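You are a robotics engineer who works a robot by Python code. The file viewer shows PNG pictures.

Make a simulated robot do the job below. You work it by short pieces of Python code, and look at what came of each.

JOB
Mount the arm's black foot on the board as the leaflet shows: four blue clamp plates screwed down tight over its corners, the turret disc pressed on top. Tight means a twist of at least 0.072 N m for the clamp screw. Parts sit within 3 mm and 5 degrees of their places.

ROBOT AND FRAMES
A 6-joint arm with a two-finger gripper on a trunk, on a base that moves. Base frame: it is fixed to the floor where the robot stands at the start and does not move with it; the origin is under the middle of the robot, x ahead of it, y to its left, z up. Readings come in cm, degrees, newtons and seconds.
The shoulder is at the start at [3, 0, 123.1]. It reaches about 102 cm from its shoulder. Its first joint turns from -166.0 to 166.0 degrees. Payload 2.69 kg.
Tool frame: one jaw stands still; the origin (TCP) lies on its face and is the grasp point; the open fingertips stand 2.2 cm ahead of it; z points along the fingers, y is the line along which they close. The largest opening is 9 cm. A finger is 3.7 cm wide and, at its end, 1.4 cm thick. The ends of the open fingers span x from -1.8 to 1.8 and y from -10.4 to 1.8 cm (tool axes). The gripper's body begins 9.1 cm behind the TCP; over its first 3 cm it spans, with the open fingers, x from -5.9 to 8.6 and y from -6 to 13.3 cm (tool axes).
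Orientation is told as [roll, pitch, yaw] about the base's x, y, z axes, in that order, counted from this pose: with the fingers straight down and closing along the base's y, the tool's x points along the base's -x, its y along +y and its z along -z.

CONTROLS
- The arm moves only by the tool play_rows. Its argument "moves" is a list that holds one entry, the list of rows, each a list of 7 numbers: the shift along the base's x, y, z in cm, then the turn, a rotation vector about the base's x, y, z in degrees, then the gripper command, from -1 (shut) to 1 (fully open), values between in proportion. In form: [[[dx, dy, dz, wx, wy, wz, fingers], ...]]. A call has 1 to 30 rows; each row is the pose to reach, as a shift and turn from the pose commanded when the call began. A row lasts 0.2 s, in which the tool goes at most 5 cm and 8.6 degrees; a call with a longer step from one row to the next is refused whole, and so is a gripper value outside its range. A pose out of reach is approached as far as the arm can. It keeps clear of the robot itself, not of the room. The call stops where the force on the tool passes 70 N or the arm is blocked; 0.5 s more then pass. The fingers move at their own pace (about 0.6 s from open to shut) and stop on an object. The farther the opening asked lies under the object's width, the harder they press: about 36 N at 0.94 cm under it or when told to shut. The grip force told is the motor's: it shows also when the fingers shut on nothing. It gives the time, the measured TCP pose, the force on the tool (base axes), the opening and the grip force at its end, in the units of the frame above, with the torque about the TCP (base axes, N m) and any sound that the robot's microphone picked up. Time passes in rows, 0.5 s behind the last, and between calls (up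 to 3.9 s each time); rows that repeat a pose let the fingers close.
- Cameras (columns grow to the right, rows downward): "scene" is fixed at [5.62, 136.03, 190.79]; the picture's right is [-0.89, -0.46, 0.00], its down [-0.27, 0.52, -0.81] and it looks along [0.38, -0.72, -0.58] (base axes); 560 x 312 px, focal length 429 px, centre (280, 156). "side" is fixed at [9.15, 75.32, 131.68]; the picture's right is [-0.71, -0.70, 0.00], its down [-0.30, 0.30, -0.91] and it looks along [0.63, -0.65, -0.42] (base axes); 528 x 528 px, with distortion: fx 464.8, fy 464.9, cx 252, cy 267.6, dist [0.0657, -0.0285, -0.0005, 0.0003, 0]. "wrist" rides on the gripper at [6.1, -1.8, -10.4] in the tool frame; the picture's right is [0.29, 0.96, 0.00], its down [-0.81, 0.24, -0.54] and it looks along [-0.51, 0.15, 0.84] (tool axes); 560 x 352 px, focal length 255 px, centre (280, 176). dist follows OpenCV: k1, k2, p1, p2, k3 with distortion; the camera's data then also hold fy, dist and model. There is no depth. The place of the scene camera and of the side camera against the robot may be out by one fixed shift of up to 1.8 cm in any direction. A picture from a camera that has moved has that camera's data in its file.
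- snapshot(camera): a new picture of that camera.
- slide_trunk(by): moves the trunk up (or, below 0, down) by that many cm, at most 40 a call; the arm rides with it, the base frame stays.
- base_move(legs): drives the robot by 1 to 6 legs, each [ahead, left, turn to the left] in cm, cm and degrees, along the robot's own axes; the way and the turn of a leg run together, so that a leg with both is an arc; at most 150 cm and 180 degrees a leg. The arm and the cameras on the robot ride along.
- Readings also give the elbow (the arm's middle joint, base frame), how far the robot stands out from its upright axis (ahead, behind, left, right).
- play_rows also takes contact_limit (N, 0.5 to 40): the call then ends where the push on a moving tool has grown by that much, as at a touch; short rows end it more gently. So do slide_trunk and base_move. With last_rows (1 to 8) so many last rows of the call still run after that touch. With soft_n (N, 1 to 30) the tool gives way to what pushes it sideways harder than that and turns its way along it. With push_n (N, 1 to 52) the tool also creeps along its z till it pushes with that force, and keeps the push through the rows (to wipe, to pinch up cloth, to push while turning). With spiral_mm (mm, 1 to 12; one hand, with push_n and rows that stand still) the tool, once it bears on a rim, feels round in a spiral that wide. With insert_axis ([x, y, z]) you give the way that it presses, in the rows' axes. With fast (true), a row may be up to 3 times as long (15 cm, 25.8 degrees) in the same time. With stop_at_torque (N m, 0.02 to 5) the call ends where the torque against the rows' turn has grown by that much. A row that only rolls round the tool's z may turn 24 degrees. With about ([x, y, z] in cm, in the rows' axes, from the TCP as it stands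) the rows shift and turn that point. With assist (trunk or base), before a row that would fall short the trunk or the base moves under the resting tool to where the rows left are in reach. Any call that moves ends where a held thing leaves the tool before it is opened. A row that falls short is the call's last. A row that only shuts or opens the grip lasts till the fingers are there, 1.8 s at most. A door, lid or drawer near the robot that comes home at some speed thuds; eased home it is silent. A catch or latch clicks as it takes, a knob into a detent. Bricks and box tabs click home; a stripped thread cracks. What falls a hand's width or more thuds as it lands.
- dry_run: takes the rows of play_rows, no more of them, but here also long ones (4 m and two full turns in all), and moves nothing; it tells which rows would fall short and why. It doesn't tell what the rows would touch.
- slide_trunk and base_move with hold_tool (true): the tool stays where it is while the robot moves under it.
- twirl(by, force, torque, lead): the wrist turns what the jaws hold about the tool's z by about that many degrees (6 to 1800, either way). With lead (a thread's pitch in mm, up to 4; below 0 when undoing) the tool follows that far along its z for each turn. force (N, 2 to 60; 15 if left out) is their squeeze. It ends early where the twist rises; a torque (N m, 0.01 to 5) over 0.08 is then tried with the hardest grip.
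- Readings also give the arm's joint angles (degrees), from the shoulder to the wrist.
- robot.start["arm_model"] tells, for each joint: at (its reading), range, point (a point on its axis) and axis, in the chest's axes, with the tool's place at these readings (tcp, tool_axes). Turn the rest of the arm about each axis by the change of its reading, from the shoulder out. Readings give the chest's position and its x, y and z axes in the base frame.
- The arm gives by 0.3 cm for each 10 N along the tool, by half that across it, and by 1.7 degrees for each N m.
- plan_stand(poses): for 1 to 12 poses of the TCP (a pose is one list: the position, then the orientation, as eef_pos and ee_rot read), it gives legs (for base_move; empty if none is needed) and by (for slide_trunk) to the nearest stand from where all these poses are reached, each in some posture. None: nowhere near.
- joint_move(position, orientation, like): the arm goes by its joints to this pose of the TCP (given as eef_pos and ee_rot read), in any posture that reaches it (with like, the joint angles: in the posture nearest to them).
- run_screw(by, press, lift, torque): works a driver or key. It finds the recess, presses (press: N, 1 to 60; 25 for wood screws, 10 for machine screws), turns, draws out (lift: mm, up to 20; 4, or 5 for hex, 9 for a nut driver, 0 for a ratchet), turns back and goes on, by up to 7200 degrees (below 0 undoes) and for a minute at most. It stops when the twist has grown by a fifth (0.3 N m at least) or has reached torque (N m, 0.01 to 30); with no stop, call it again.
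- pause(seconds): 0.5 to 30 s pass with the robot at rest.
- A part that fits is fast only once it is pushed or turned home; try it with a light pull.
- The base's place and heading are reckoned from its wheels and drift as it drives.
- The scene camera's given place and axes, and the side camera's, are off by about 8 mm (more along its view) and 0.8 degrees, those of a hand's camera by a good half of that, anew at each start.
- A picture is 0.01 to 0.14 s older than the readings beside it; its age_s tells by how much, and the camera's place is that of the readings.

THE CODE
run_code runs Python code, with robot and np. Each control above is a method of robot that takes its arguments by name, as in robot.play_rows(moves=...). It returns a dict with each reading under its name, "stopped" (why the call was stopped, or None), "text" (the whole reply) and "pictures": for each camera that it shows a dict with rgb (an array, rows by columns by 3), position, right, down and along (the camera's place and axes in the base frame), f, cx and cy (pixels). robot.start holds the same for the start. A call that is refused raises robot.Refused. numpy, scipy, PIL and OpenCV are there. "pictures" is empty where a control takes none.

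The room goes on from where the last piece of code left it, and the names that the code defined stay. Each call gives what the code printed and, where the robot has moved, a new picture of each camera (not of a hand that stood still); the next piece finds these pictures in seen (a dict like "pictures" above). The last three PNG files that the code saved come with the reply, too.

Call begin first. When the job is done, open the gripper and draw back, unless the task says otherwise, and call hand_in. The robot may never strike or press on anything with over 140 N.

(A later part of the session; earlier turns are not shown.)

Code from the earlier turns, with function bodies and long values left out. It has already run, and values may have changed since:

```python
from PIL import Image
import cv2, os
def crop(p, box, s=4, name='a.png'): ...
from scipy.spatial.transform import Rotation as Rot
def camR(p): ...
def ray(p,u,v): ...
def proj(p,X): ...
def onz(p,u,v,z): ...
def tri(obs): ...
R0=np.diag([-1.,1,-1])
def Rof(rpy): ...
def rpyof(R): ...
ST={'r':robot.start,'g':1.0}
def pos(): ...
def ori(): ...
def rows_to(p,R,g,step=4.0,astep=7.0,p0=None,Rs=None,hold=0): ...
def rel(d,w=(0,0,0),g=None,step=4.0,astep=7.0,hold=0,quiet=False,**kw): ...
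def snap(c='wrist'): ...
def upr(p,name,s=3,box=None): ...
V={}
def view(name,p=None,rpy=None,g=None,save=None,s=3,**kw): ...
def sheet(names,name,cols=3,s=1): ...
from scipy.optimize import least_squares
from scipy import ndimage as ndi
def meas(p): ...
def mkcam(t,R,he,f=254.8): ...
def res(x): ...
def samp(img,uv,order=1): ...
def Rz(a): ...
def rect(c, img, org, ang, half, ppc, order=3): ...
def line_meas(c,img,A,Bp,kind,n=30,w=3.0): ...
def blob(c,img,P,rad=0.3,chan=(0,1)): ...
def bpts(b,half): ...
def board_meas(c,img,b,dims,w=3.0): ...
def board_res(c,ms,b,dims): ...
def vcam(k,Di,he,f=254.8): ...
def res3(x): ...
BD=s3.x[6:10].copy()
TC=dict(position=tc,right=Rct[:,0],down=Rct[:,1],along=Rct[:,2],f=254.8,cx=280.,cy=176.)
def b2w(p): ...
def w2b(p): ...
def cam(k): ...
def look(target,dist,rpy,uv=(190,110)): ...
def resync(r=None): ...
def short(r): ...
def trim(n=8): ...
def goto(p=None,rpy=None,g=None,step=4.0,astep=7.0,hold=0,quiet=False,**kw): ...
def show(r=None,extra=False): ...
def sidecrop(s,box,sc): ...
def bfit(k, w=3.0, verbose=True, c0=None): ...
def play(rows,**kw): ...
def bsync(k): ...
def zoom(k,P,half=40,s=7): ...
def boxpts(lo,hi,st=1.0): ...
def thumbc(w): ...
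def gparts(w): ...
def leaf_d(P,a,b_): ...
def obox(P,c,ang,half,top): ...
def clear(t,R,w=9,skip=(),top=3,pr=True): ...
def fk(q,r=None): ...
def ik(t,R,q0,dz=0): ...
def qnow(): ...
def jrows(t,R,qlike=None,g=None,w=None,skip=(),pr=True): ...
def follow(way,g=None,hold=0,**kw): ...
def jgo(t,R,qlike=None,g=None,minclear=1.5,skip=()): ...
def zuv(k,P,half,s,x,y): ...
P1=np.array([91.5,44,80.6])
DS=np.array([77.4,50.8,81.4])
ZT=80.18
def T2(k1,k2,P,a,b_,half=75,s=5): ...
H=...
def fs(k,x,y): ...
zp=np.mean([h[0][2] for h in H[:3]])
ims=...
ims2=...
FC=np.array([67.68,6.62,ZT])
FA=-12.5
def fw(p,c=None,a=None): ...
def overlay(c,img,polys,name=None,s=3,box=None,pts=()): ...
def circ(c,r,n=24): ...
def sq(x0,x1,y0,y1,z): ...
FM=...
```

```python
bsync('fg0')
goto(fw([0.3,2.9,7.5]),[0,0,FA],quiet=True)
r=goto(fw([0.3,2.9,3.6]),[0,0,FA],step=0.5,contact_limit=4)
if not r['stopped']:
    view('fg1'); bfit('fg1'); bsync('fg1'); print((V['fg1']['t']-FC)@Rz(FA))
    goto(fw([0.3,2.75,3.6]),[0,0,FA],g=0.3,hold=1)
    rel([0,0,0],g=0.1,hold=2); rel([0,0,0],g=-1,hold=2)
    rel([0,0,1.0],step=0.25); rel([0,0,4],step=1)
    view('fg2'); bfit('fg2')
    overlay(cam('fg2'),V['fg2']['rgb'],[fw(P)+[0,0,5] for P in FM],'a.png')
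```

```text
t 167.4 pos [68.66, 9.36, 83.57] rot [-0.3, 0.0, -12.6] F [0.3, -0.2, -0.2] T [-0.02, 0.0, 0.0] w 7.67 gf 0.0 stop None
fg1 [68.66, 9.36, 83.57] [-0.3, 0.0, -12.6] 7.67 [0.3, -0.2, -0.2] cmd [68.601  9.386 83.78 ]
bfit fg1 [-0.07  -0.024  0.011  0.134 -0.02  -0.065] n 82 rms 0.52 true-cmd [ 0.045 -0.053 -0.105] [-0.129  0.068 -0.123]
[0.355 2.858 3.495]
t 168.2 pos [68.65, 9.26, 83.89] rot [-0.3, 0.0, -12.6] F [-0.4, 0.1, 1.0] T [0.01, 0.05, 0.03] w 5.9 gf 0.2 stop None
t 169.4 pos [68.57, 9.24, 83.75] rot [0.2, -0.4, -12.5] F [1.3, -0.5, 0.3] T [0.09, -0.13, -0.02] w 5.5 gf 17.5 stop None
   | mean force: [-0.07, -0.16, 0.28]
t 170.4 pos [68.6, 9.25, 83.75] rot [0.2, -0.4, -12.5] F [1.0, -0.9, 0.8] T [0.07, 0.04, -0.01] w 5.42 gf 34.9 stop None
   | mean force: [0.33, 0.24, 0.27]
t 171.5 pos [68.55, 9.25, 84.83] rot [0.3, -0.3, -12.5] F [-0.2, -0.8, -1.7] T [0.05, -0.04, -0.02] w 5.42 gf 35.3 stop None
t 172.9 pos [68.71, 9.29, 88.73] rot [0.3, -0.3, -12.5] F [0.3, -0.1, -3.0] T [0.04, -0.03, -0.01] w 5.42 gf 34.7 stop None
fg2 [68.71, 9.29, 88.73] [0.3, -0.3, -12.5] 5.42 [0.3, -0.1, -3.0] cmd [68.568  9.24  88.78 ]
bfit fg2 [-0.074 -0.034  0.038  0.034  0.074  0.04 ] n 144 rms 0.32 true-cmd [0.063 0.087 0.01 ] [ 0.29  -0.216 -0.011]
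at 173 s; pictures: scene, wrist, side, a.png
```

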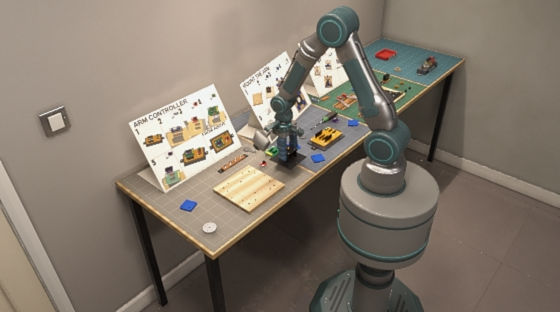

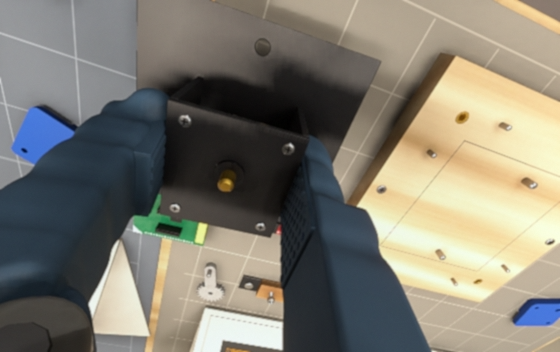

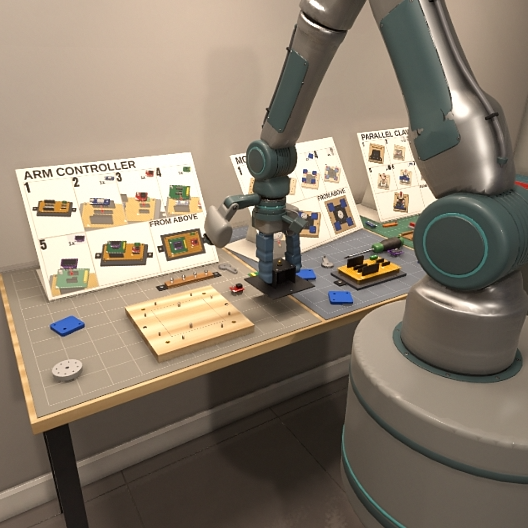

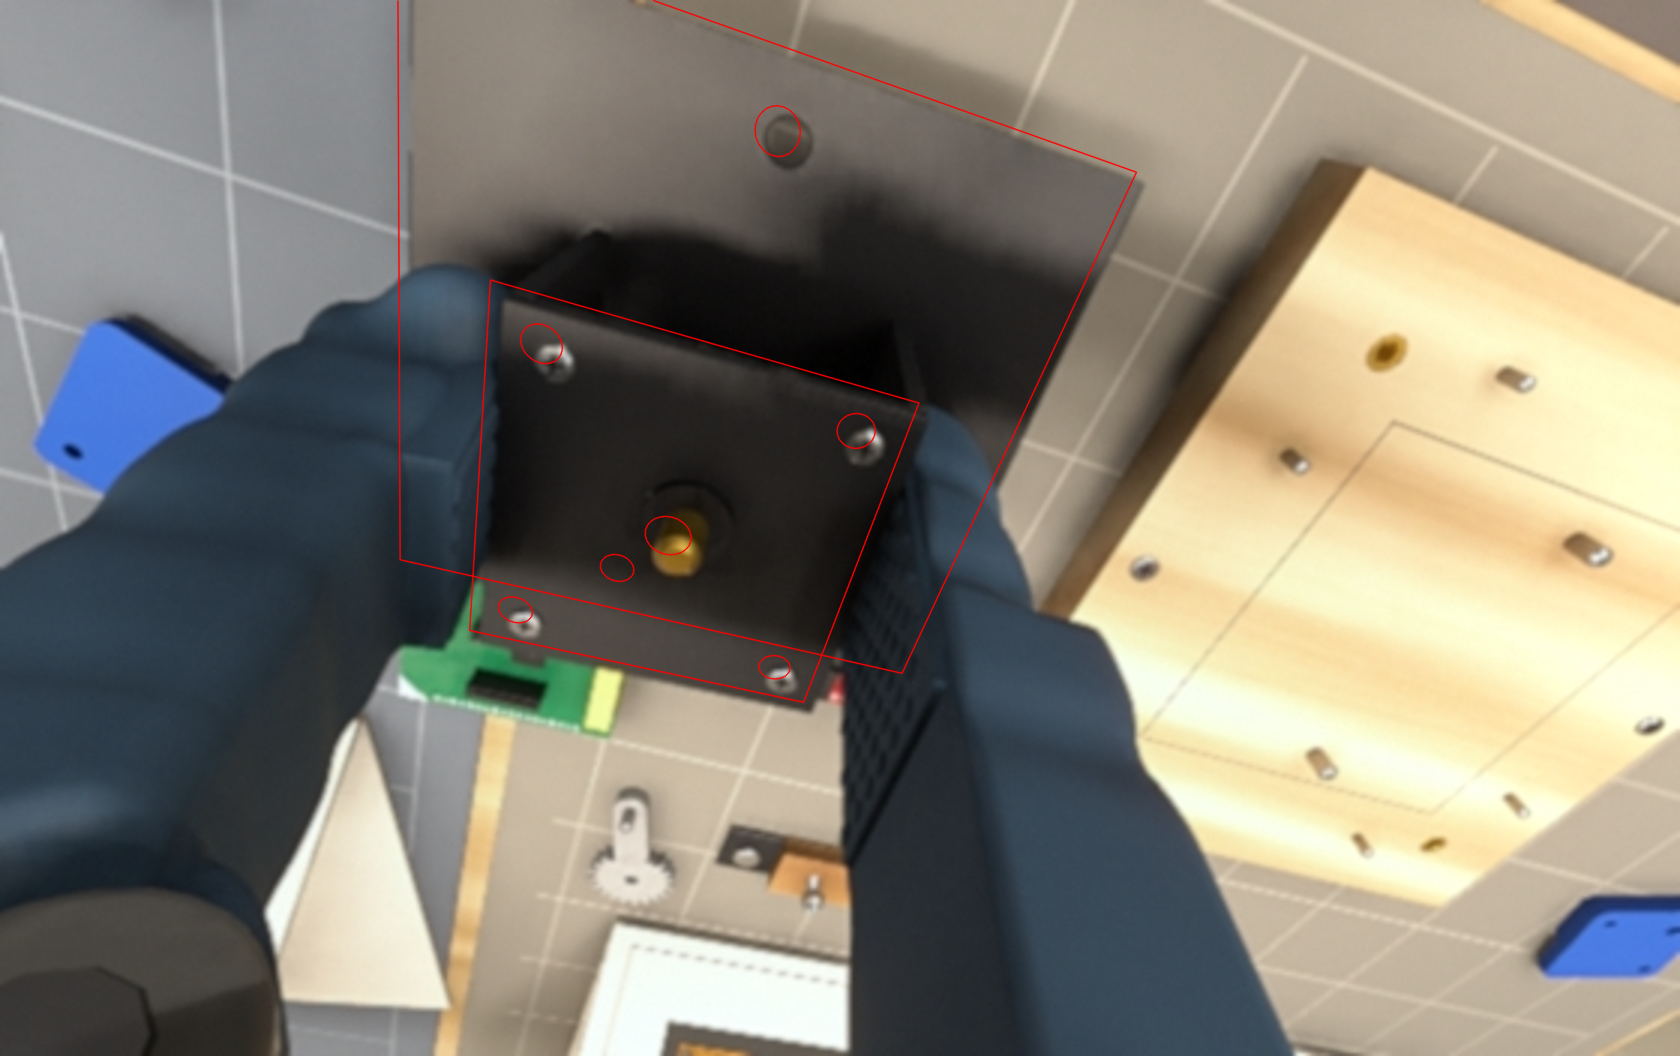

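```python
bsync('fg2')
rel([0,0,3],quiet=True)
tgt=b2w([-0.3,-2.7,9.0])
goto((ST['cp']+tgt)/2,[0,0,75],quiet=True)
goto(tgt,[0,0,164.9])
view('fp0',b2w([-0.3,-2.7,6.0]),[0,0,164.9],step=1,save='a.png'); bfit('fp0'); print(qnow())
```

```text
t 180.9 pos [74.74, 23.71, 90.93] rot [-0.3, 0.1, 164.9] F [0.6, -1.2, -2.0] T [-0.04, 0.01, 0.0] w 5.42 gf 34.9 stop None
fp0 [74.56, 23.8, 88.22] [-0.3, 0.1, 164.9] 5.42 [-0.6, 0.2, -1.7] cmd [74.613 23.682 87.953]
bfit fp0 [ 0.009 -0.109  0.029 -0.043  0.027  0.025] n 54 rms 0.24 true-cmd [-0.076  0.     0.223] [ 0.171 -0.111  0.005]
[ -11.9   31.3    0.   116.6    0.3   31.9 -153.1]
at 182 s; pictures: scene, wrist, side, a.png
```

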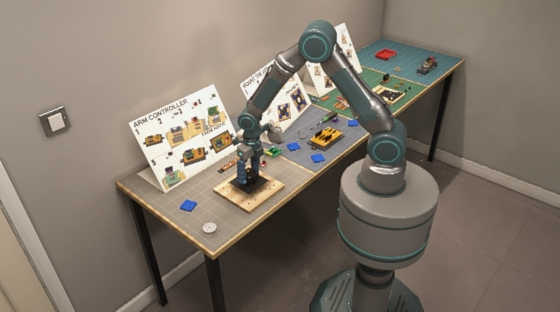

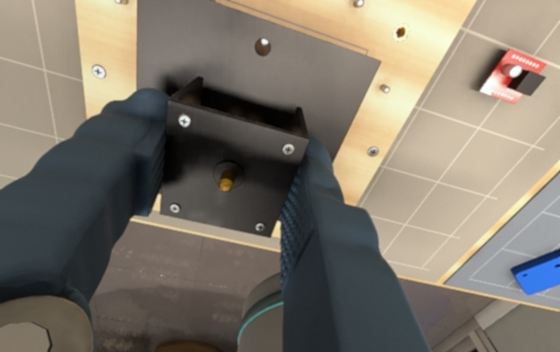

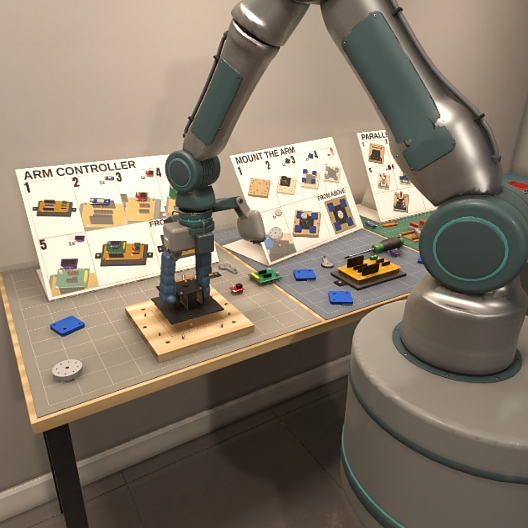

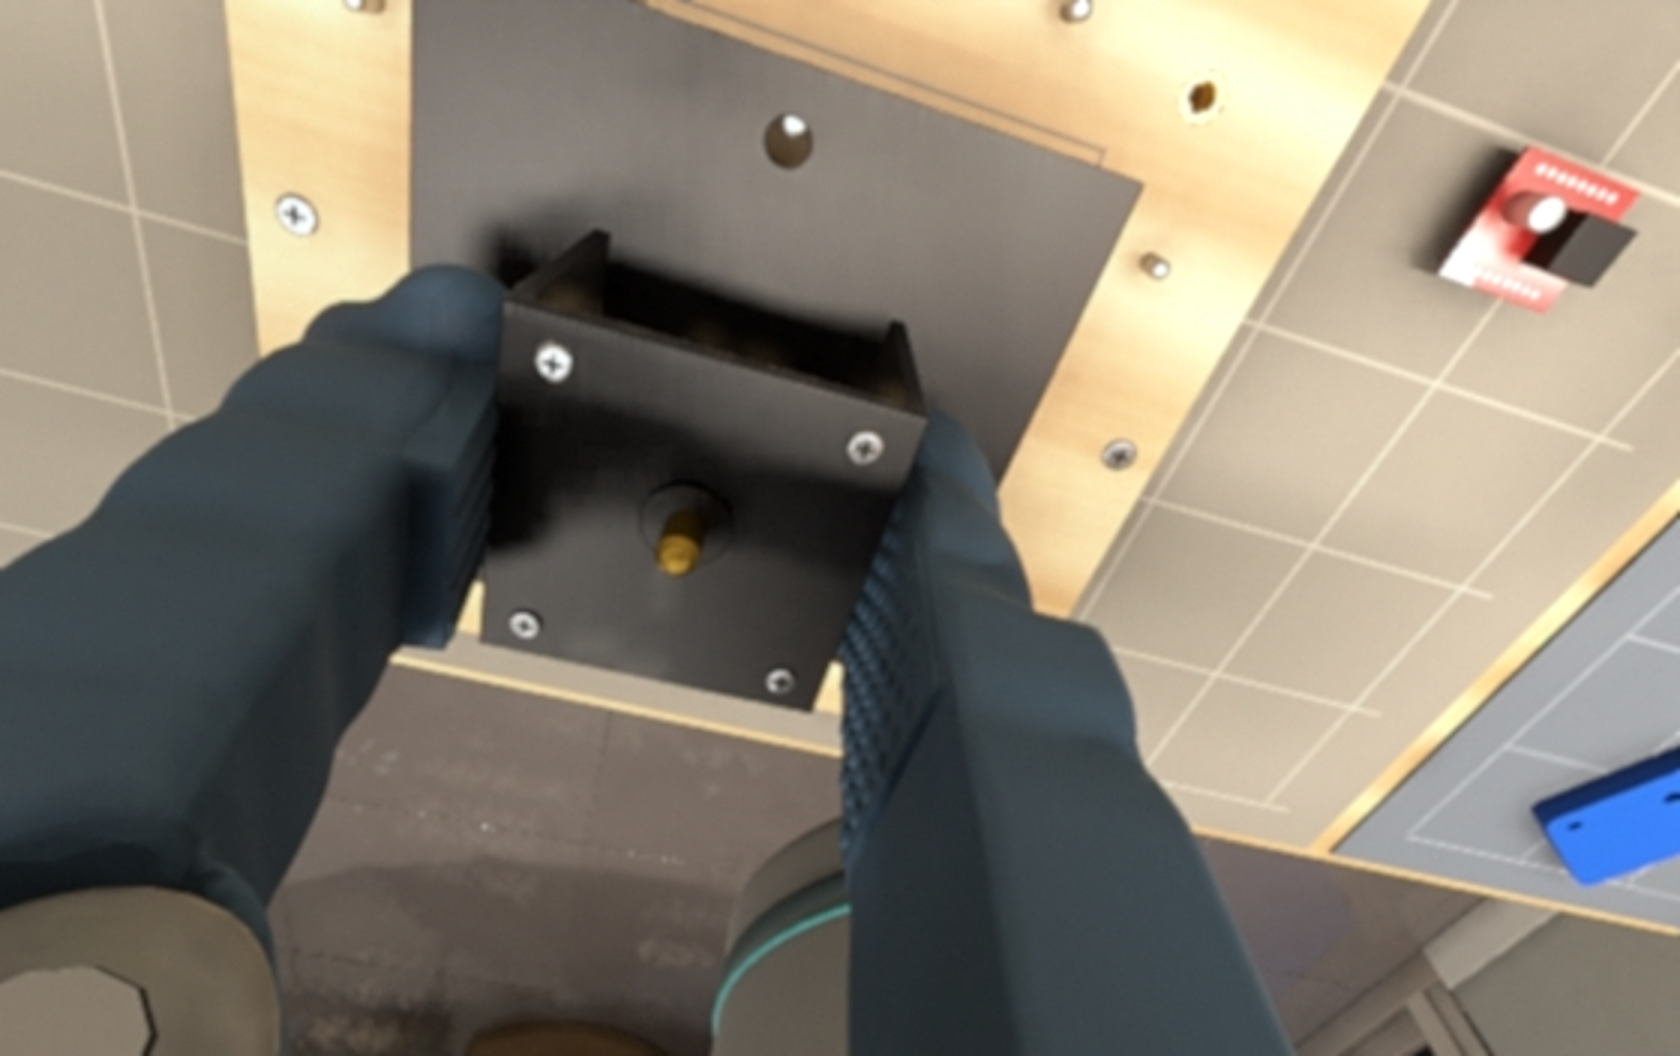

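```python
def seg(A,Bp,n=20,a=0.03,b_=0.97):
    A=np.array(A,float);Bp=np.array(Bp,float); s_=np.linspace(a,b_,n)[:,None]
    return A+(Bp-A)*s_, np.tile((Bp-A)/np.linalg.norm(Bp-A),(n,1))
def ring(c,r,n=16,a0=0,a1=360):
    a=np.radians(np.linspace(a0,a1,n,endpoint=False)); return np.array(c,float)+r*np.c_[np.cos(a),np.sin(a),0*a], np.c_[-np.sin(a),np.cos(a),0*a]
def emeas(c,g,P,T,w=3.0,pol=0,thr=3.0,tl=1):
    # pol>0: brighter on the outer side (right of the tangent, seen from above)
    u=proj(c,P); t=proj(c,P+0.01*T)-u; t/=np.linalg.norm(t,axis=1)[:,None]; nn=np.c_[-t[:,1],t[:,0]]
    o=np.arange(-w-1.5,w+1.51,0.25); out=np.full((len(P),2),np.nan)
    for i in range(len(P)):
        if not(3<u[i,0]<557 and 3<u[i,1]<349): continue
        pr=samp(g,u[i]+o[:,None,None]*nn[i]+np.arange(-tl,tl+.1,1)[None,:,None]*t[i],1).mean(1)
        d=ndi.gaussian_filter1d(np.gradient(pr),1.5,mode='nearest'); d=abs(d) if pol==0 else d*pol
        dd=np.where(abs(o)<=w,d,-1e9); j=dd.argmax()
        if d[j]<thr or abs(o[j])>=w-0.1: continue
        ww=np.clip(d-0.4*d[j],0,None)*(abs(o-o[j])<1.8); out[i]=u[i]+nn[i]*(ww*o).sum()/ww.sum()
    return out,nn
def xf(x,t0,R0_): return t0+x[:3], Rot.from_rotvec(x[3:6],degrees=True).as_matrix()@R0_
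def ofit(c,feats,t0,R0_,prior,ws=(6,3,2),pts=(),pr=True):
    # feats: (gray image,P,T,pol,thr,sigma); pts: (P,uv,sigma)
    x=np.zeros(6)
    for w in ws:
        t,R=xf(x,t0,R0_); ms=[]
        for g,P,T,pol,thr,sg in feats:
            uv,nn=emeas(c,g,t+P@R.T,T@R.T,w,pol,thr); ok=~np.isnan(uv[:,0]); ms.append((P[ok],uv[ok],nn[ok],sg))
        def f(x):
            t,R=xf(x,t0,R0_)
            return np.concatenate([((proj(c,t+P@R.T)-uv)*nn).sum(1)/sg for P,uv,nn,sg in ms if len(P)]+[(proj(c,t+R@np.array(P))[0]-uv)/sg for P,uv,sg in pts]+[x/np.array(prior)])
        s=least_squares(f,x,loss='cauchy' if w<5 else 'soft_l1'); x=s.x
    t,R=xf(x,t0,R0_)
    if pr: print('fit',x,'sd',np.sqrt(np.diag(np.linalg.inv(s.jac.T@s.jac))),'n',[len(m[0]) for m in ms],'med',[round(float(np.median(((proj(c,t+P@R.T)-uv)*nn).sum(1))),2) for P,uv,nn,sg in ms if len(P)],'mad',round(float(np.median(abs(s.fun))),2))
    return t,R
def gray(k): return V[k]['rgb'].astype(float).mean(2)
def footfeats(g,held=True):
    z=0.15;h=5.6
    F_=[(g,*seg([-h,h,z],[-h,-h,z],30),1,2,0.4),(g,*seg([-h,-h,z],[h,-h,z],20,0.02,0.45 if held else 0.95),1,2,0.4),(g,*seg([h,h,z],[-h,h,z],20,0.4,0.98),1,2,0.4),(g,*ring([-4.5,0,z],0.35),0,1.5,0.5)]
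    F_+=[(g,*ring([0.32+sx*2.16,sy*2.02,4.27],0.25,12),-1,2,0.5) for sx in(-1,1) for sy in(-1,1)]
    return F_
for k in ['fg0','fg1']:
    t,R=ofit(cam(k),footfeats(gray(k),False),FC,Rz(FA),[.3,.3,.1,.5,.5,2])
k='fp0'; tf0=V['fg1']['Rt'].T@(FC+[0,0,0]-V['fg1']['t'])+[0,0.15,0]; Rf0=V['fg1']['Rt'].T@Rz(FA)
tf,Rf=ofit(TC,footfeats(gray(k)),tf0,Rf0,[.3,.3,.2,1,1,2]); print(tf,Rot.from_matrix(R0@Rf).as_euler('xyz',degrees=True))
tw,Rw=V[k]['t']+V[k]['Rt']@tf,V[k]['Rt']@Rf; print('foot in board',w2b(tw),Rot.from_matrix(Rz(BD[3]+180).T@Rw).as_euler('xyz',degrees=True))
overlay(TC,V[k]['rgb'],[tf+P@Rf.T for P in FM],'a.png')
# pins
PINS=[(4.5,0),(-4.5,1.2)]; SP=[(sx*a,sy*b_) for sx in(-1,1) for sy in(-1,1) for a,b_ in((7.5,4.1),(4.1,7.5))]
def pinpolys(h1=0.8,h2=0.7): return [b2w(circ([x,y,z],0.3)) for x,y in PINS for z in(0,h1)]+[b2w(circ([x,y,z],0.17)) for x,y in SP for z in(0,h2)]
overlay(cam('t1'),V['t1']['rgb'],pinpolys(),'b.png',5,(60,0,420,260))
overlay(cam('s1'),V['s1']['rgb'],pinpolys(),'c.png',5,(260,0,560,200))
```

```text
fit [-0.073  0.008  0.072 -0.022  1.02  -0.063] sd [0.006 0.006 0.021 0.146 0.197 0.091] n [21, 17, 19, 16, 12, 12, 12, 12] med [0.02, 0.12, 0.14, 0.6, 0.42, 0.34, 0.65, 0.49] mad 0.69
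fit [-0.086  0.02   0.001 -0.045  1.36  -0.197] sd [0.006 0.006 0.017 0.112 0.177 0.088] n [19, 17, 18, 16, 12, 12, 4, 3] med [0.02, 0.05, 0.0, 0.42, 0.89, 0.22, 0.9, 1.15] mad 0.61
fit [-0.076  0.006  0.079  0.121  1.402  0.078] sd [0.005 0.006 0.016 0.118 0.195 0.083] n [21, 15, 18, 16, 9, 12, 2, 3] med [-0.1, 0.17, 0.02, -0.18, 0.63, 0.54, 0.16, 0.55] mad 0.42
[ 0.27  -2.694  3.581] [0.022 1.363 0.043]
foot in board [-0.099 -0.013  2.651] [-0.172  1.425  0.039]
at 182 s; pictures: a.png, b.png, c.png
```

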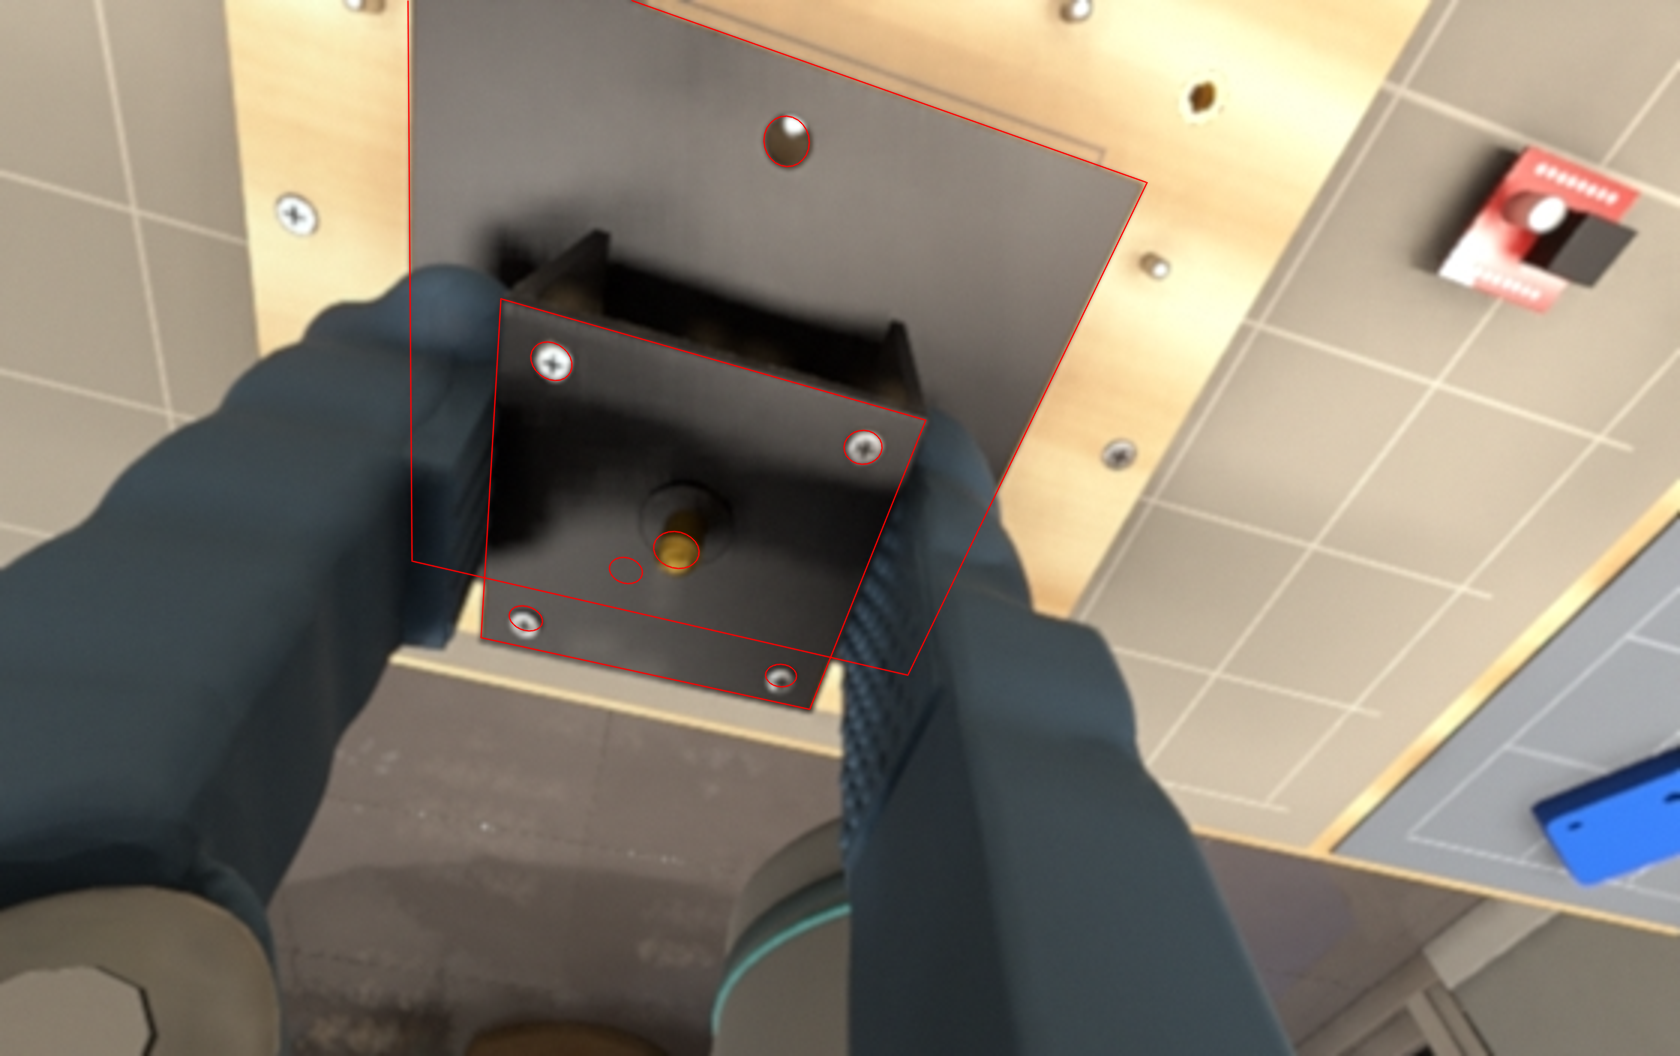

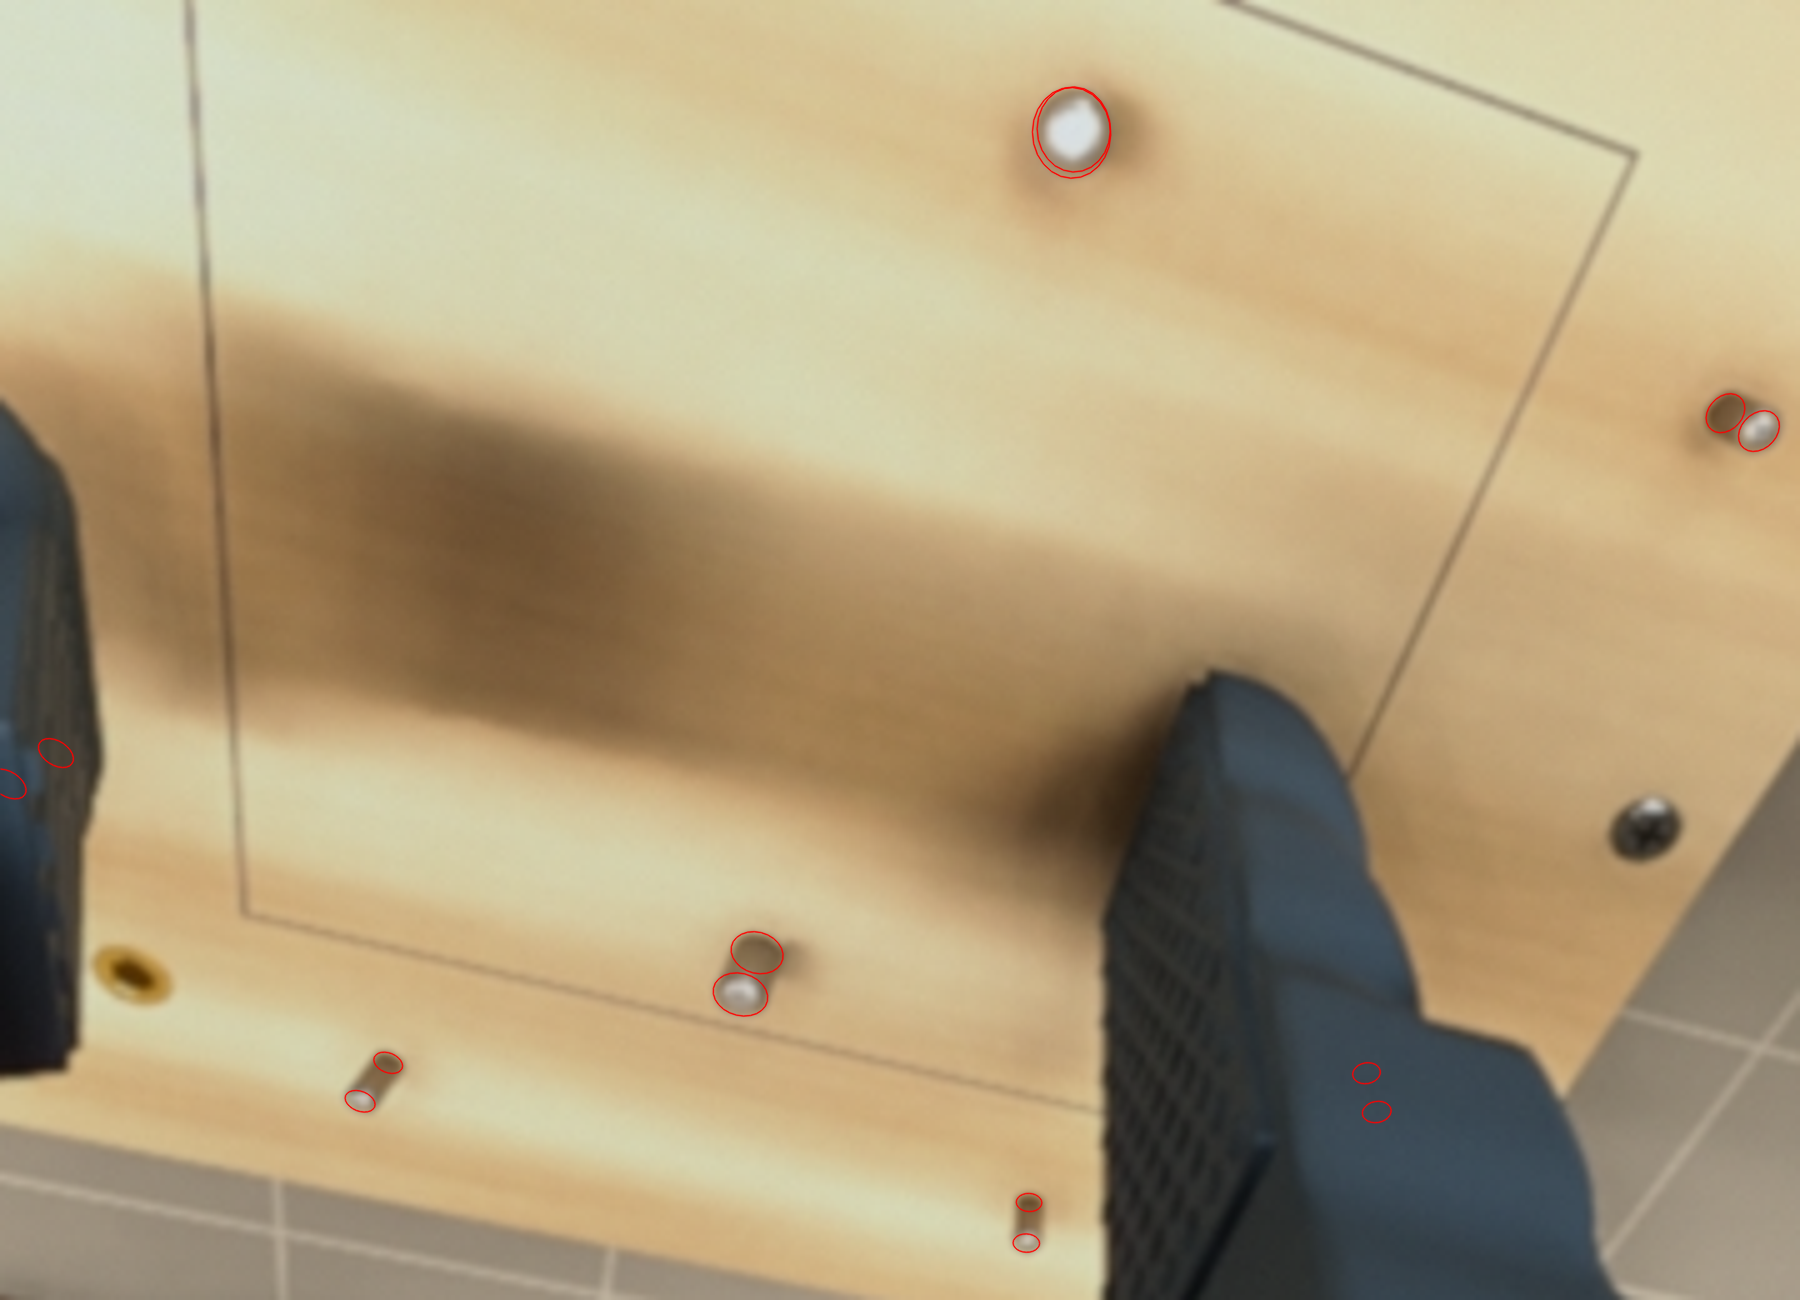

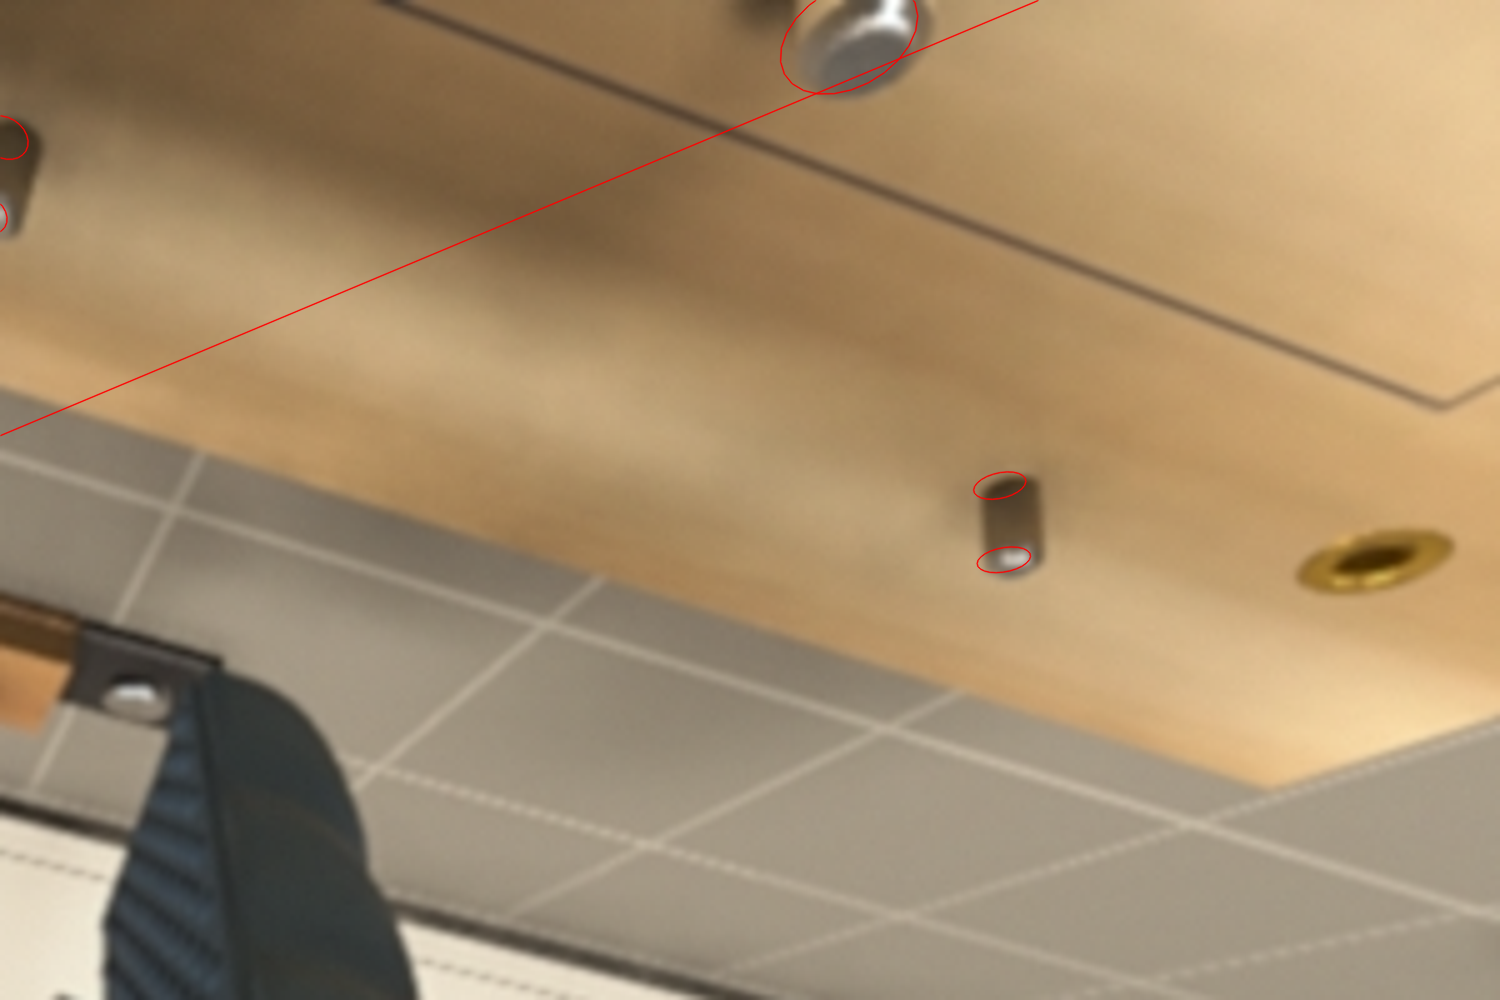

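```python
def sv(name,k=None):
    view(name); bfit(name); bsync(name); return name
def footstate(k):
    global tf,Rf
    tf,Rf=ofit(TC,footfeats(gray(k))[:4],tf,Rf0,[.2,.2,.05,.1,.1,1],ws=(3,2))
    tw,Rw=V[k]['t']+V[k]['Rt']@tf,V[k]['Rt']@Rf
    print('foot in board',w2b(tw),Rot.from_matrix(Rz(BD[3]+180).T@Rw).as_euler('xyz',degrees=True),'holes',w2b(tw+Rw@[-4.5,0,0]),w2b(tw+Rw@[4.5,-1.2,0]))
    return tw,Rw
def objgoto(to,Ro,tw,Rw,**kw):
    R=Rw@Ro.T; return goto(tw-R@to,R,**kw)
bsync('fp0'); footstate('fp0')
for i in range(3):
    objgoto(tf,Rf,b2w([0,0,1.15]),Rz(BD[3]+180),step=0.5,hold=1,quiet=True)
    sv('fp1'); footstate('fp1')
overlay(cam('fp1'),V['fp1']['rgb'],[b2w(circ([4.5,0,0.8],0.3))],'a.png',5,(120,0,460,200))
```

```text
fit [-0.005 -0.003 -0.052  0.01   0.016  0.128] sd [0.005 0.007 0.011 0.097 0.102 0.092] n [21, 15, 18, 16] med [-0.09, -0.02, -0.01, -0.21] mad 0.33
foot in board [-0.104 -0.011  2.703] [-0.063  0.039 -0.004] holes [ 4.396 -0.011  2.706] [-4.604  1.19   2.701]
fp1 [74.82, 23.69, 86.51] [-0.2, 0.1, 164.9] 5.42 [0.1, -0.5, -2.0] cmd [74.644 23.669 86.626]
bfit fp1 [ 0.039 -0.038 -0.014  0.092  0.269 -0.126] n 73 rms 0.86 true-cmd [ 0.14   0.026 -0.112] [ 0.085  0.216 -0.16 ]
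fit [ 0.072 -0.004 -0.004 -0.004 -0.004  0.202] sd [0.005 0.008 0.011 0.098 0.098 0.1  ] n [20, 15, 18, 13] med [-0.02, -0.03, 0.03, 1.05] mad 0.37
foot in board [0.193 0.067 1.042] [-0.012 -0.25  -0.234] holes [4.693 0.048 1.022] [-4.302  1.285  1.061]
fp1 [74.57, 23.75, 86.66] [0.0, 0.0, 165.4] 5.42 [-0.3, -1.0, -1.9] cmd [74.575 23.681 86.621]
bfit fp1 [ 0.029 -0.015 -0.061  0.046 -0.033 -0.056] n 72 rms 0.56 true-cmd [-0.071  0.025 -0.033] [-0.075  0.054  0.408]
fit [-0.067  0.005 -0.002 -0.     0.002  0.084] sd [0.005 0.007 0.011 0.097 0.098 0.093] n [21, 15, 18, 15] med [-0.07, -0.02, 0.04, -0.36] mad 0.38
foot in board [-0.164 -0.004  1.115] [ 0.082 -0.027  0.525] holes [4.336 0.038 1.113] [-4.674  1.155  1.116]
fp1 [74.64, 23.7, 86.49] [-0.2, 0.3, 164.9] 5.42 [0.2, -0.9, -1.7] cmd [74.637 23.671 86.619]
bfit fp1 [ 0.01  -0.069  0.031  0.004 -0.084 -0.   ] n 61 rms 0.15 true-cmd [-0.021 -0.016  0.002] [-0.019 -0.345  0.056]
fit [-0.009 -0.003  0.001  0.009  0.     0.174] sd [0.005 0.007 0.011 0.1   0.098 0.092] n [21, 15, 18, 7] med [-0.06, -0.03, 0.04, -0.51] mad 0.3
foot in board [-0.008 -0.013  1.156] [-0.081  0.336 -0.035] holes [ 4.492 -0.016  1.183] [-4.507  1.19   1.131]
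at 185 s; pictures: scene, wrist, side, a.png
```

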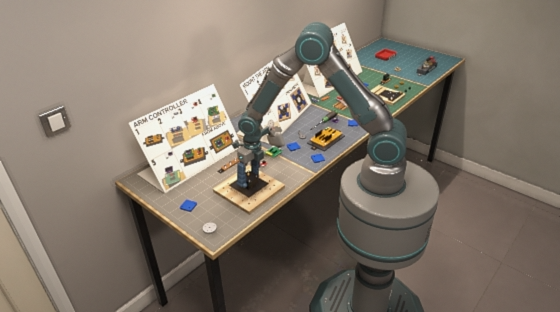

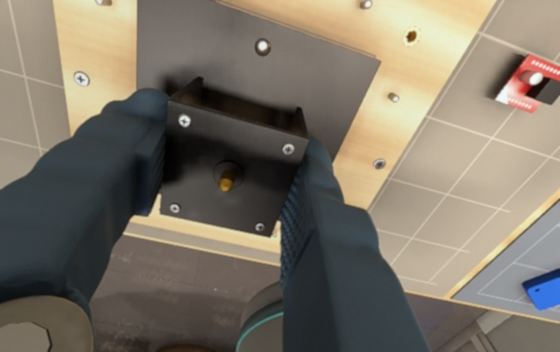

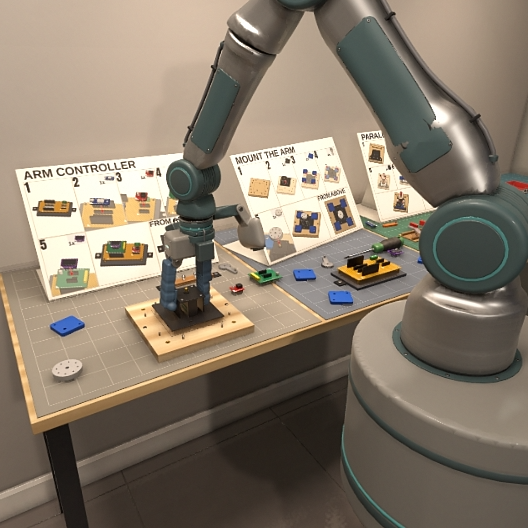

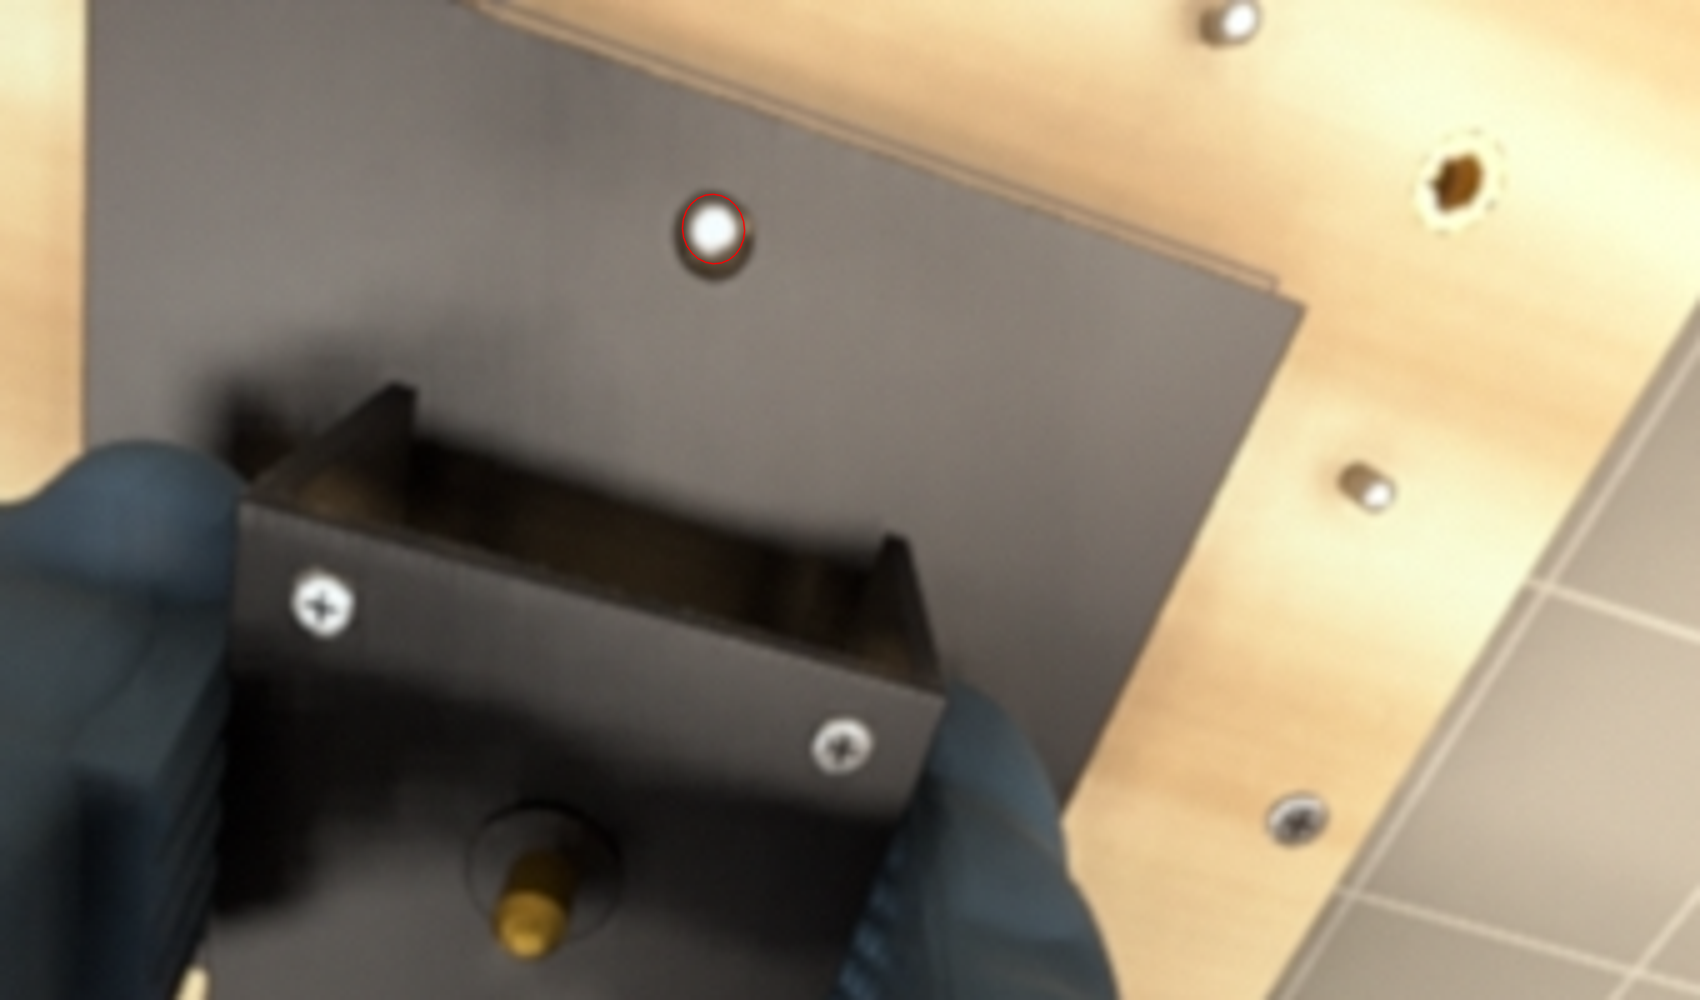

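```python
z0=ST['cp'].copy()
r=rel([0,0,-1.4],step=0.07,contact_limit=5)
view('fp2',save='a.png'); bfit('fp2'); footstate('fp2'); print(pos()-z0)
```

```text
t 188.6 pos [74.67, 23.71, 85.68] rot [-0.2, 0.3, 164.9] F [0.0, 0.7, -1.8] T [-0.05, 0.04, -0.02] w 5.42 gf 35.1 stop stopped in row 18: the force on the tool changed by as much as was asked; the commanded pose now lies on the row's line, as far along as the tool got
   | stopped in row 18: the force on the tool changed by as much as was asked; the commanded pose now lies on the row's line, as far along as the tool got
fp2 [74.67, 23.71, 85.68] [-0.2, 0.3, 164.9] 5.42 [0.0, 0.7, -1.8] cmd [74.67 23.71 85.68]
bfit fp2 [-0.052 -0.037  0.047 -0.018 -0.039  0.035] n 93 rms 0.3 true-cmd [-0.075 -0.052  0.006] [-0.035 -0.046  0.023]
fit [ 0.004  0.061  0.012  1.641 -0.004  0.235] sd [0.005 0.016 0.011 0.4   0.098 0.092] n [21, 15, 18, 13] med [-0.03, -0.01, 0.03, 0.57] mad 0.3
foot in board [-0.026 -0.078  0.208] [-1.679  0.311 -0.092] holes [ 4.474 -0.085  0.232] [-4.524  1.128  0.218]
[ 0.054  0.055 -0.941]
at 189 s; pictures: scene, wrist, side, a.png
```

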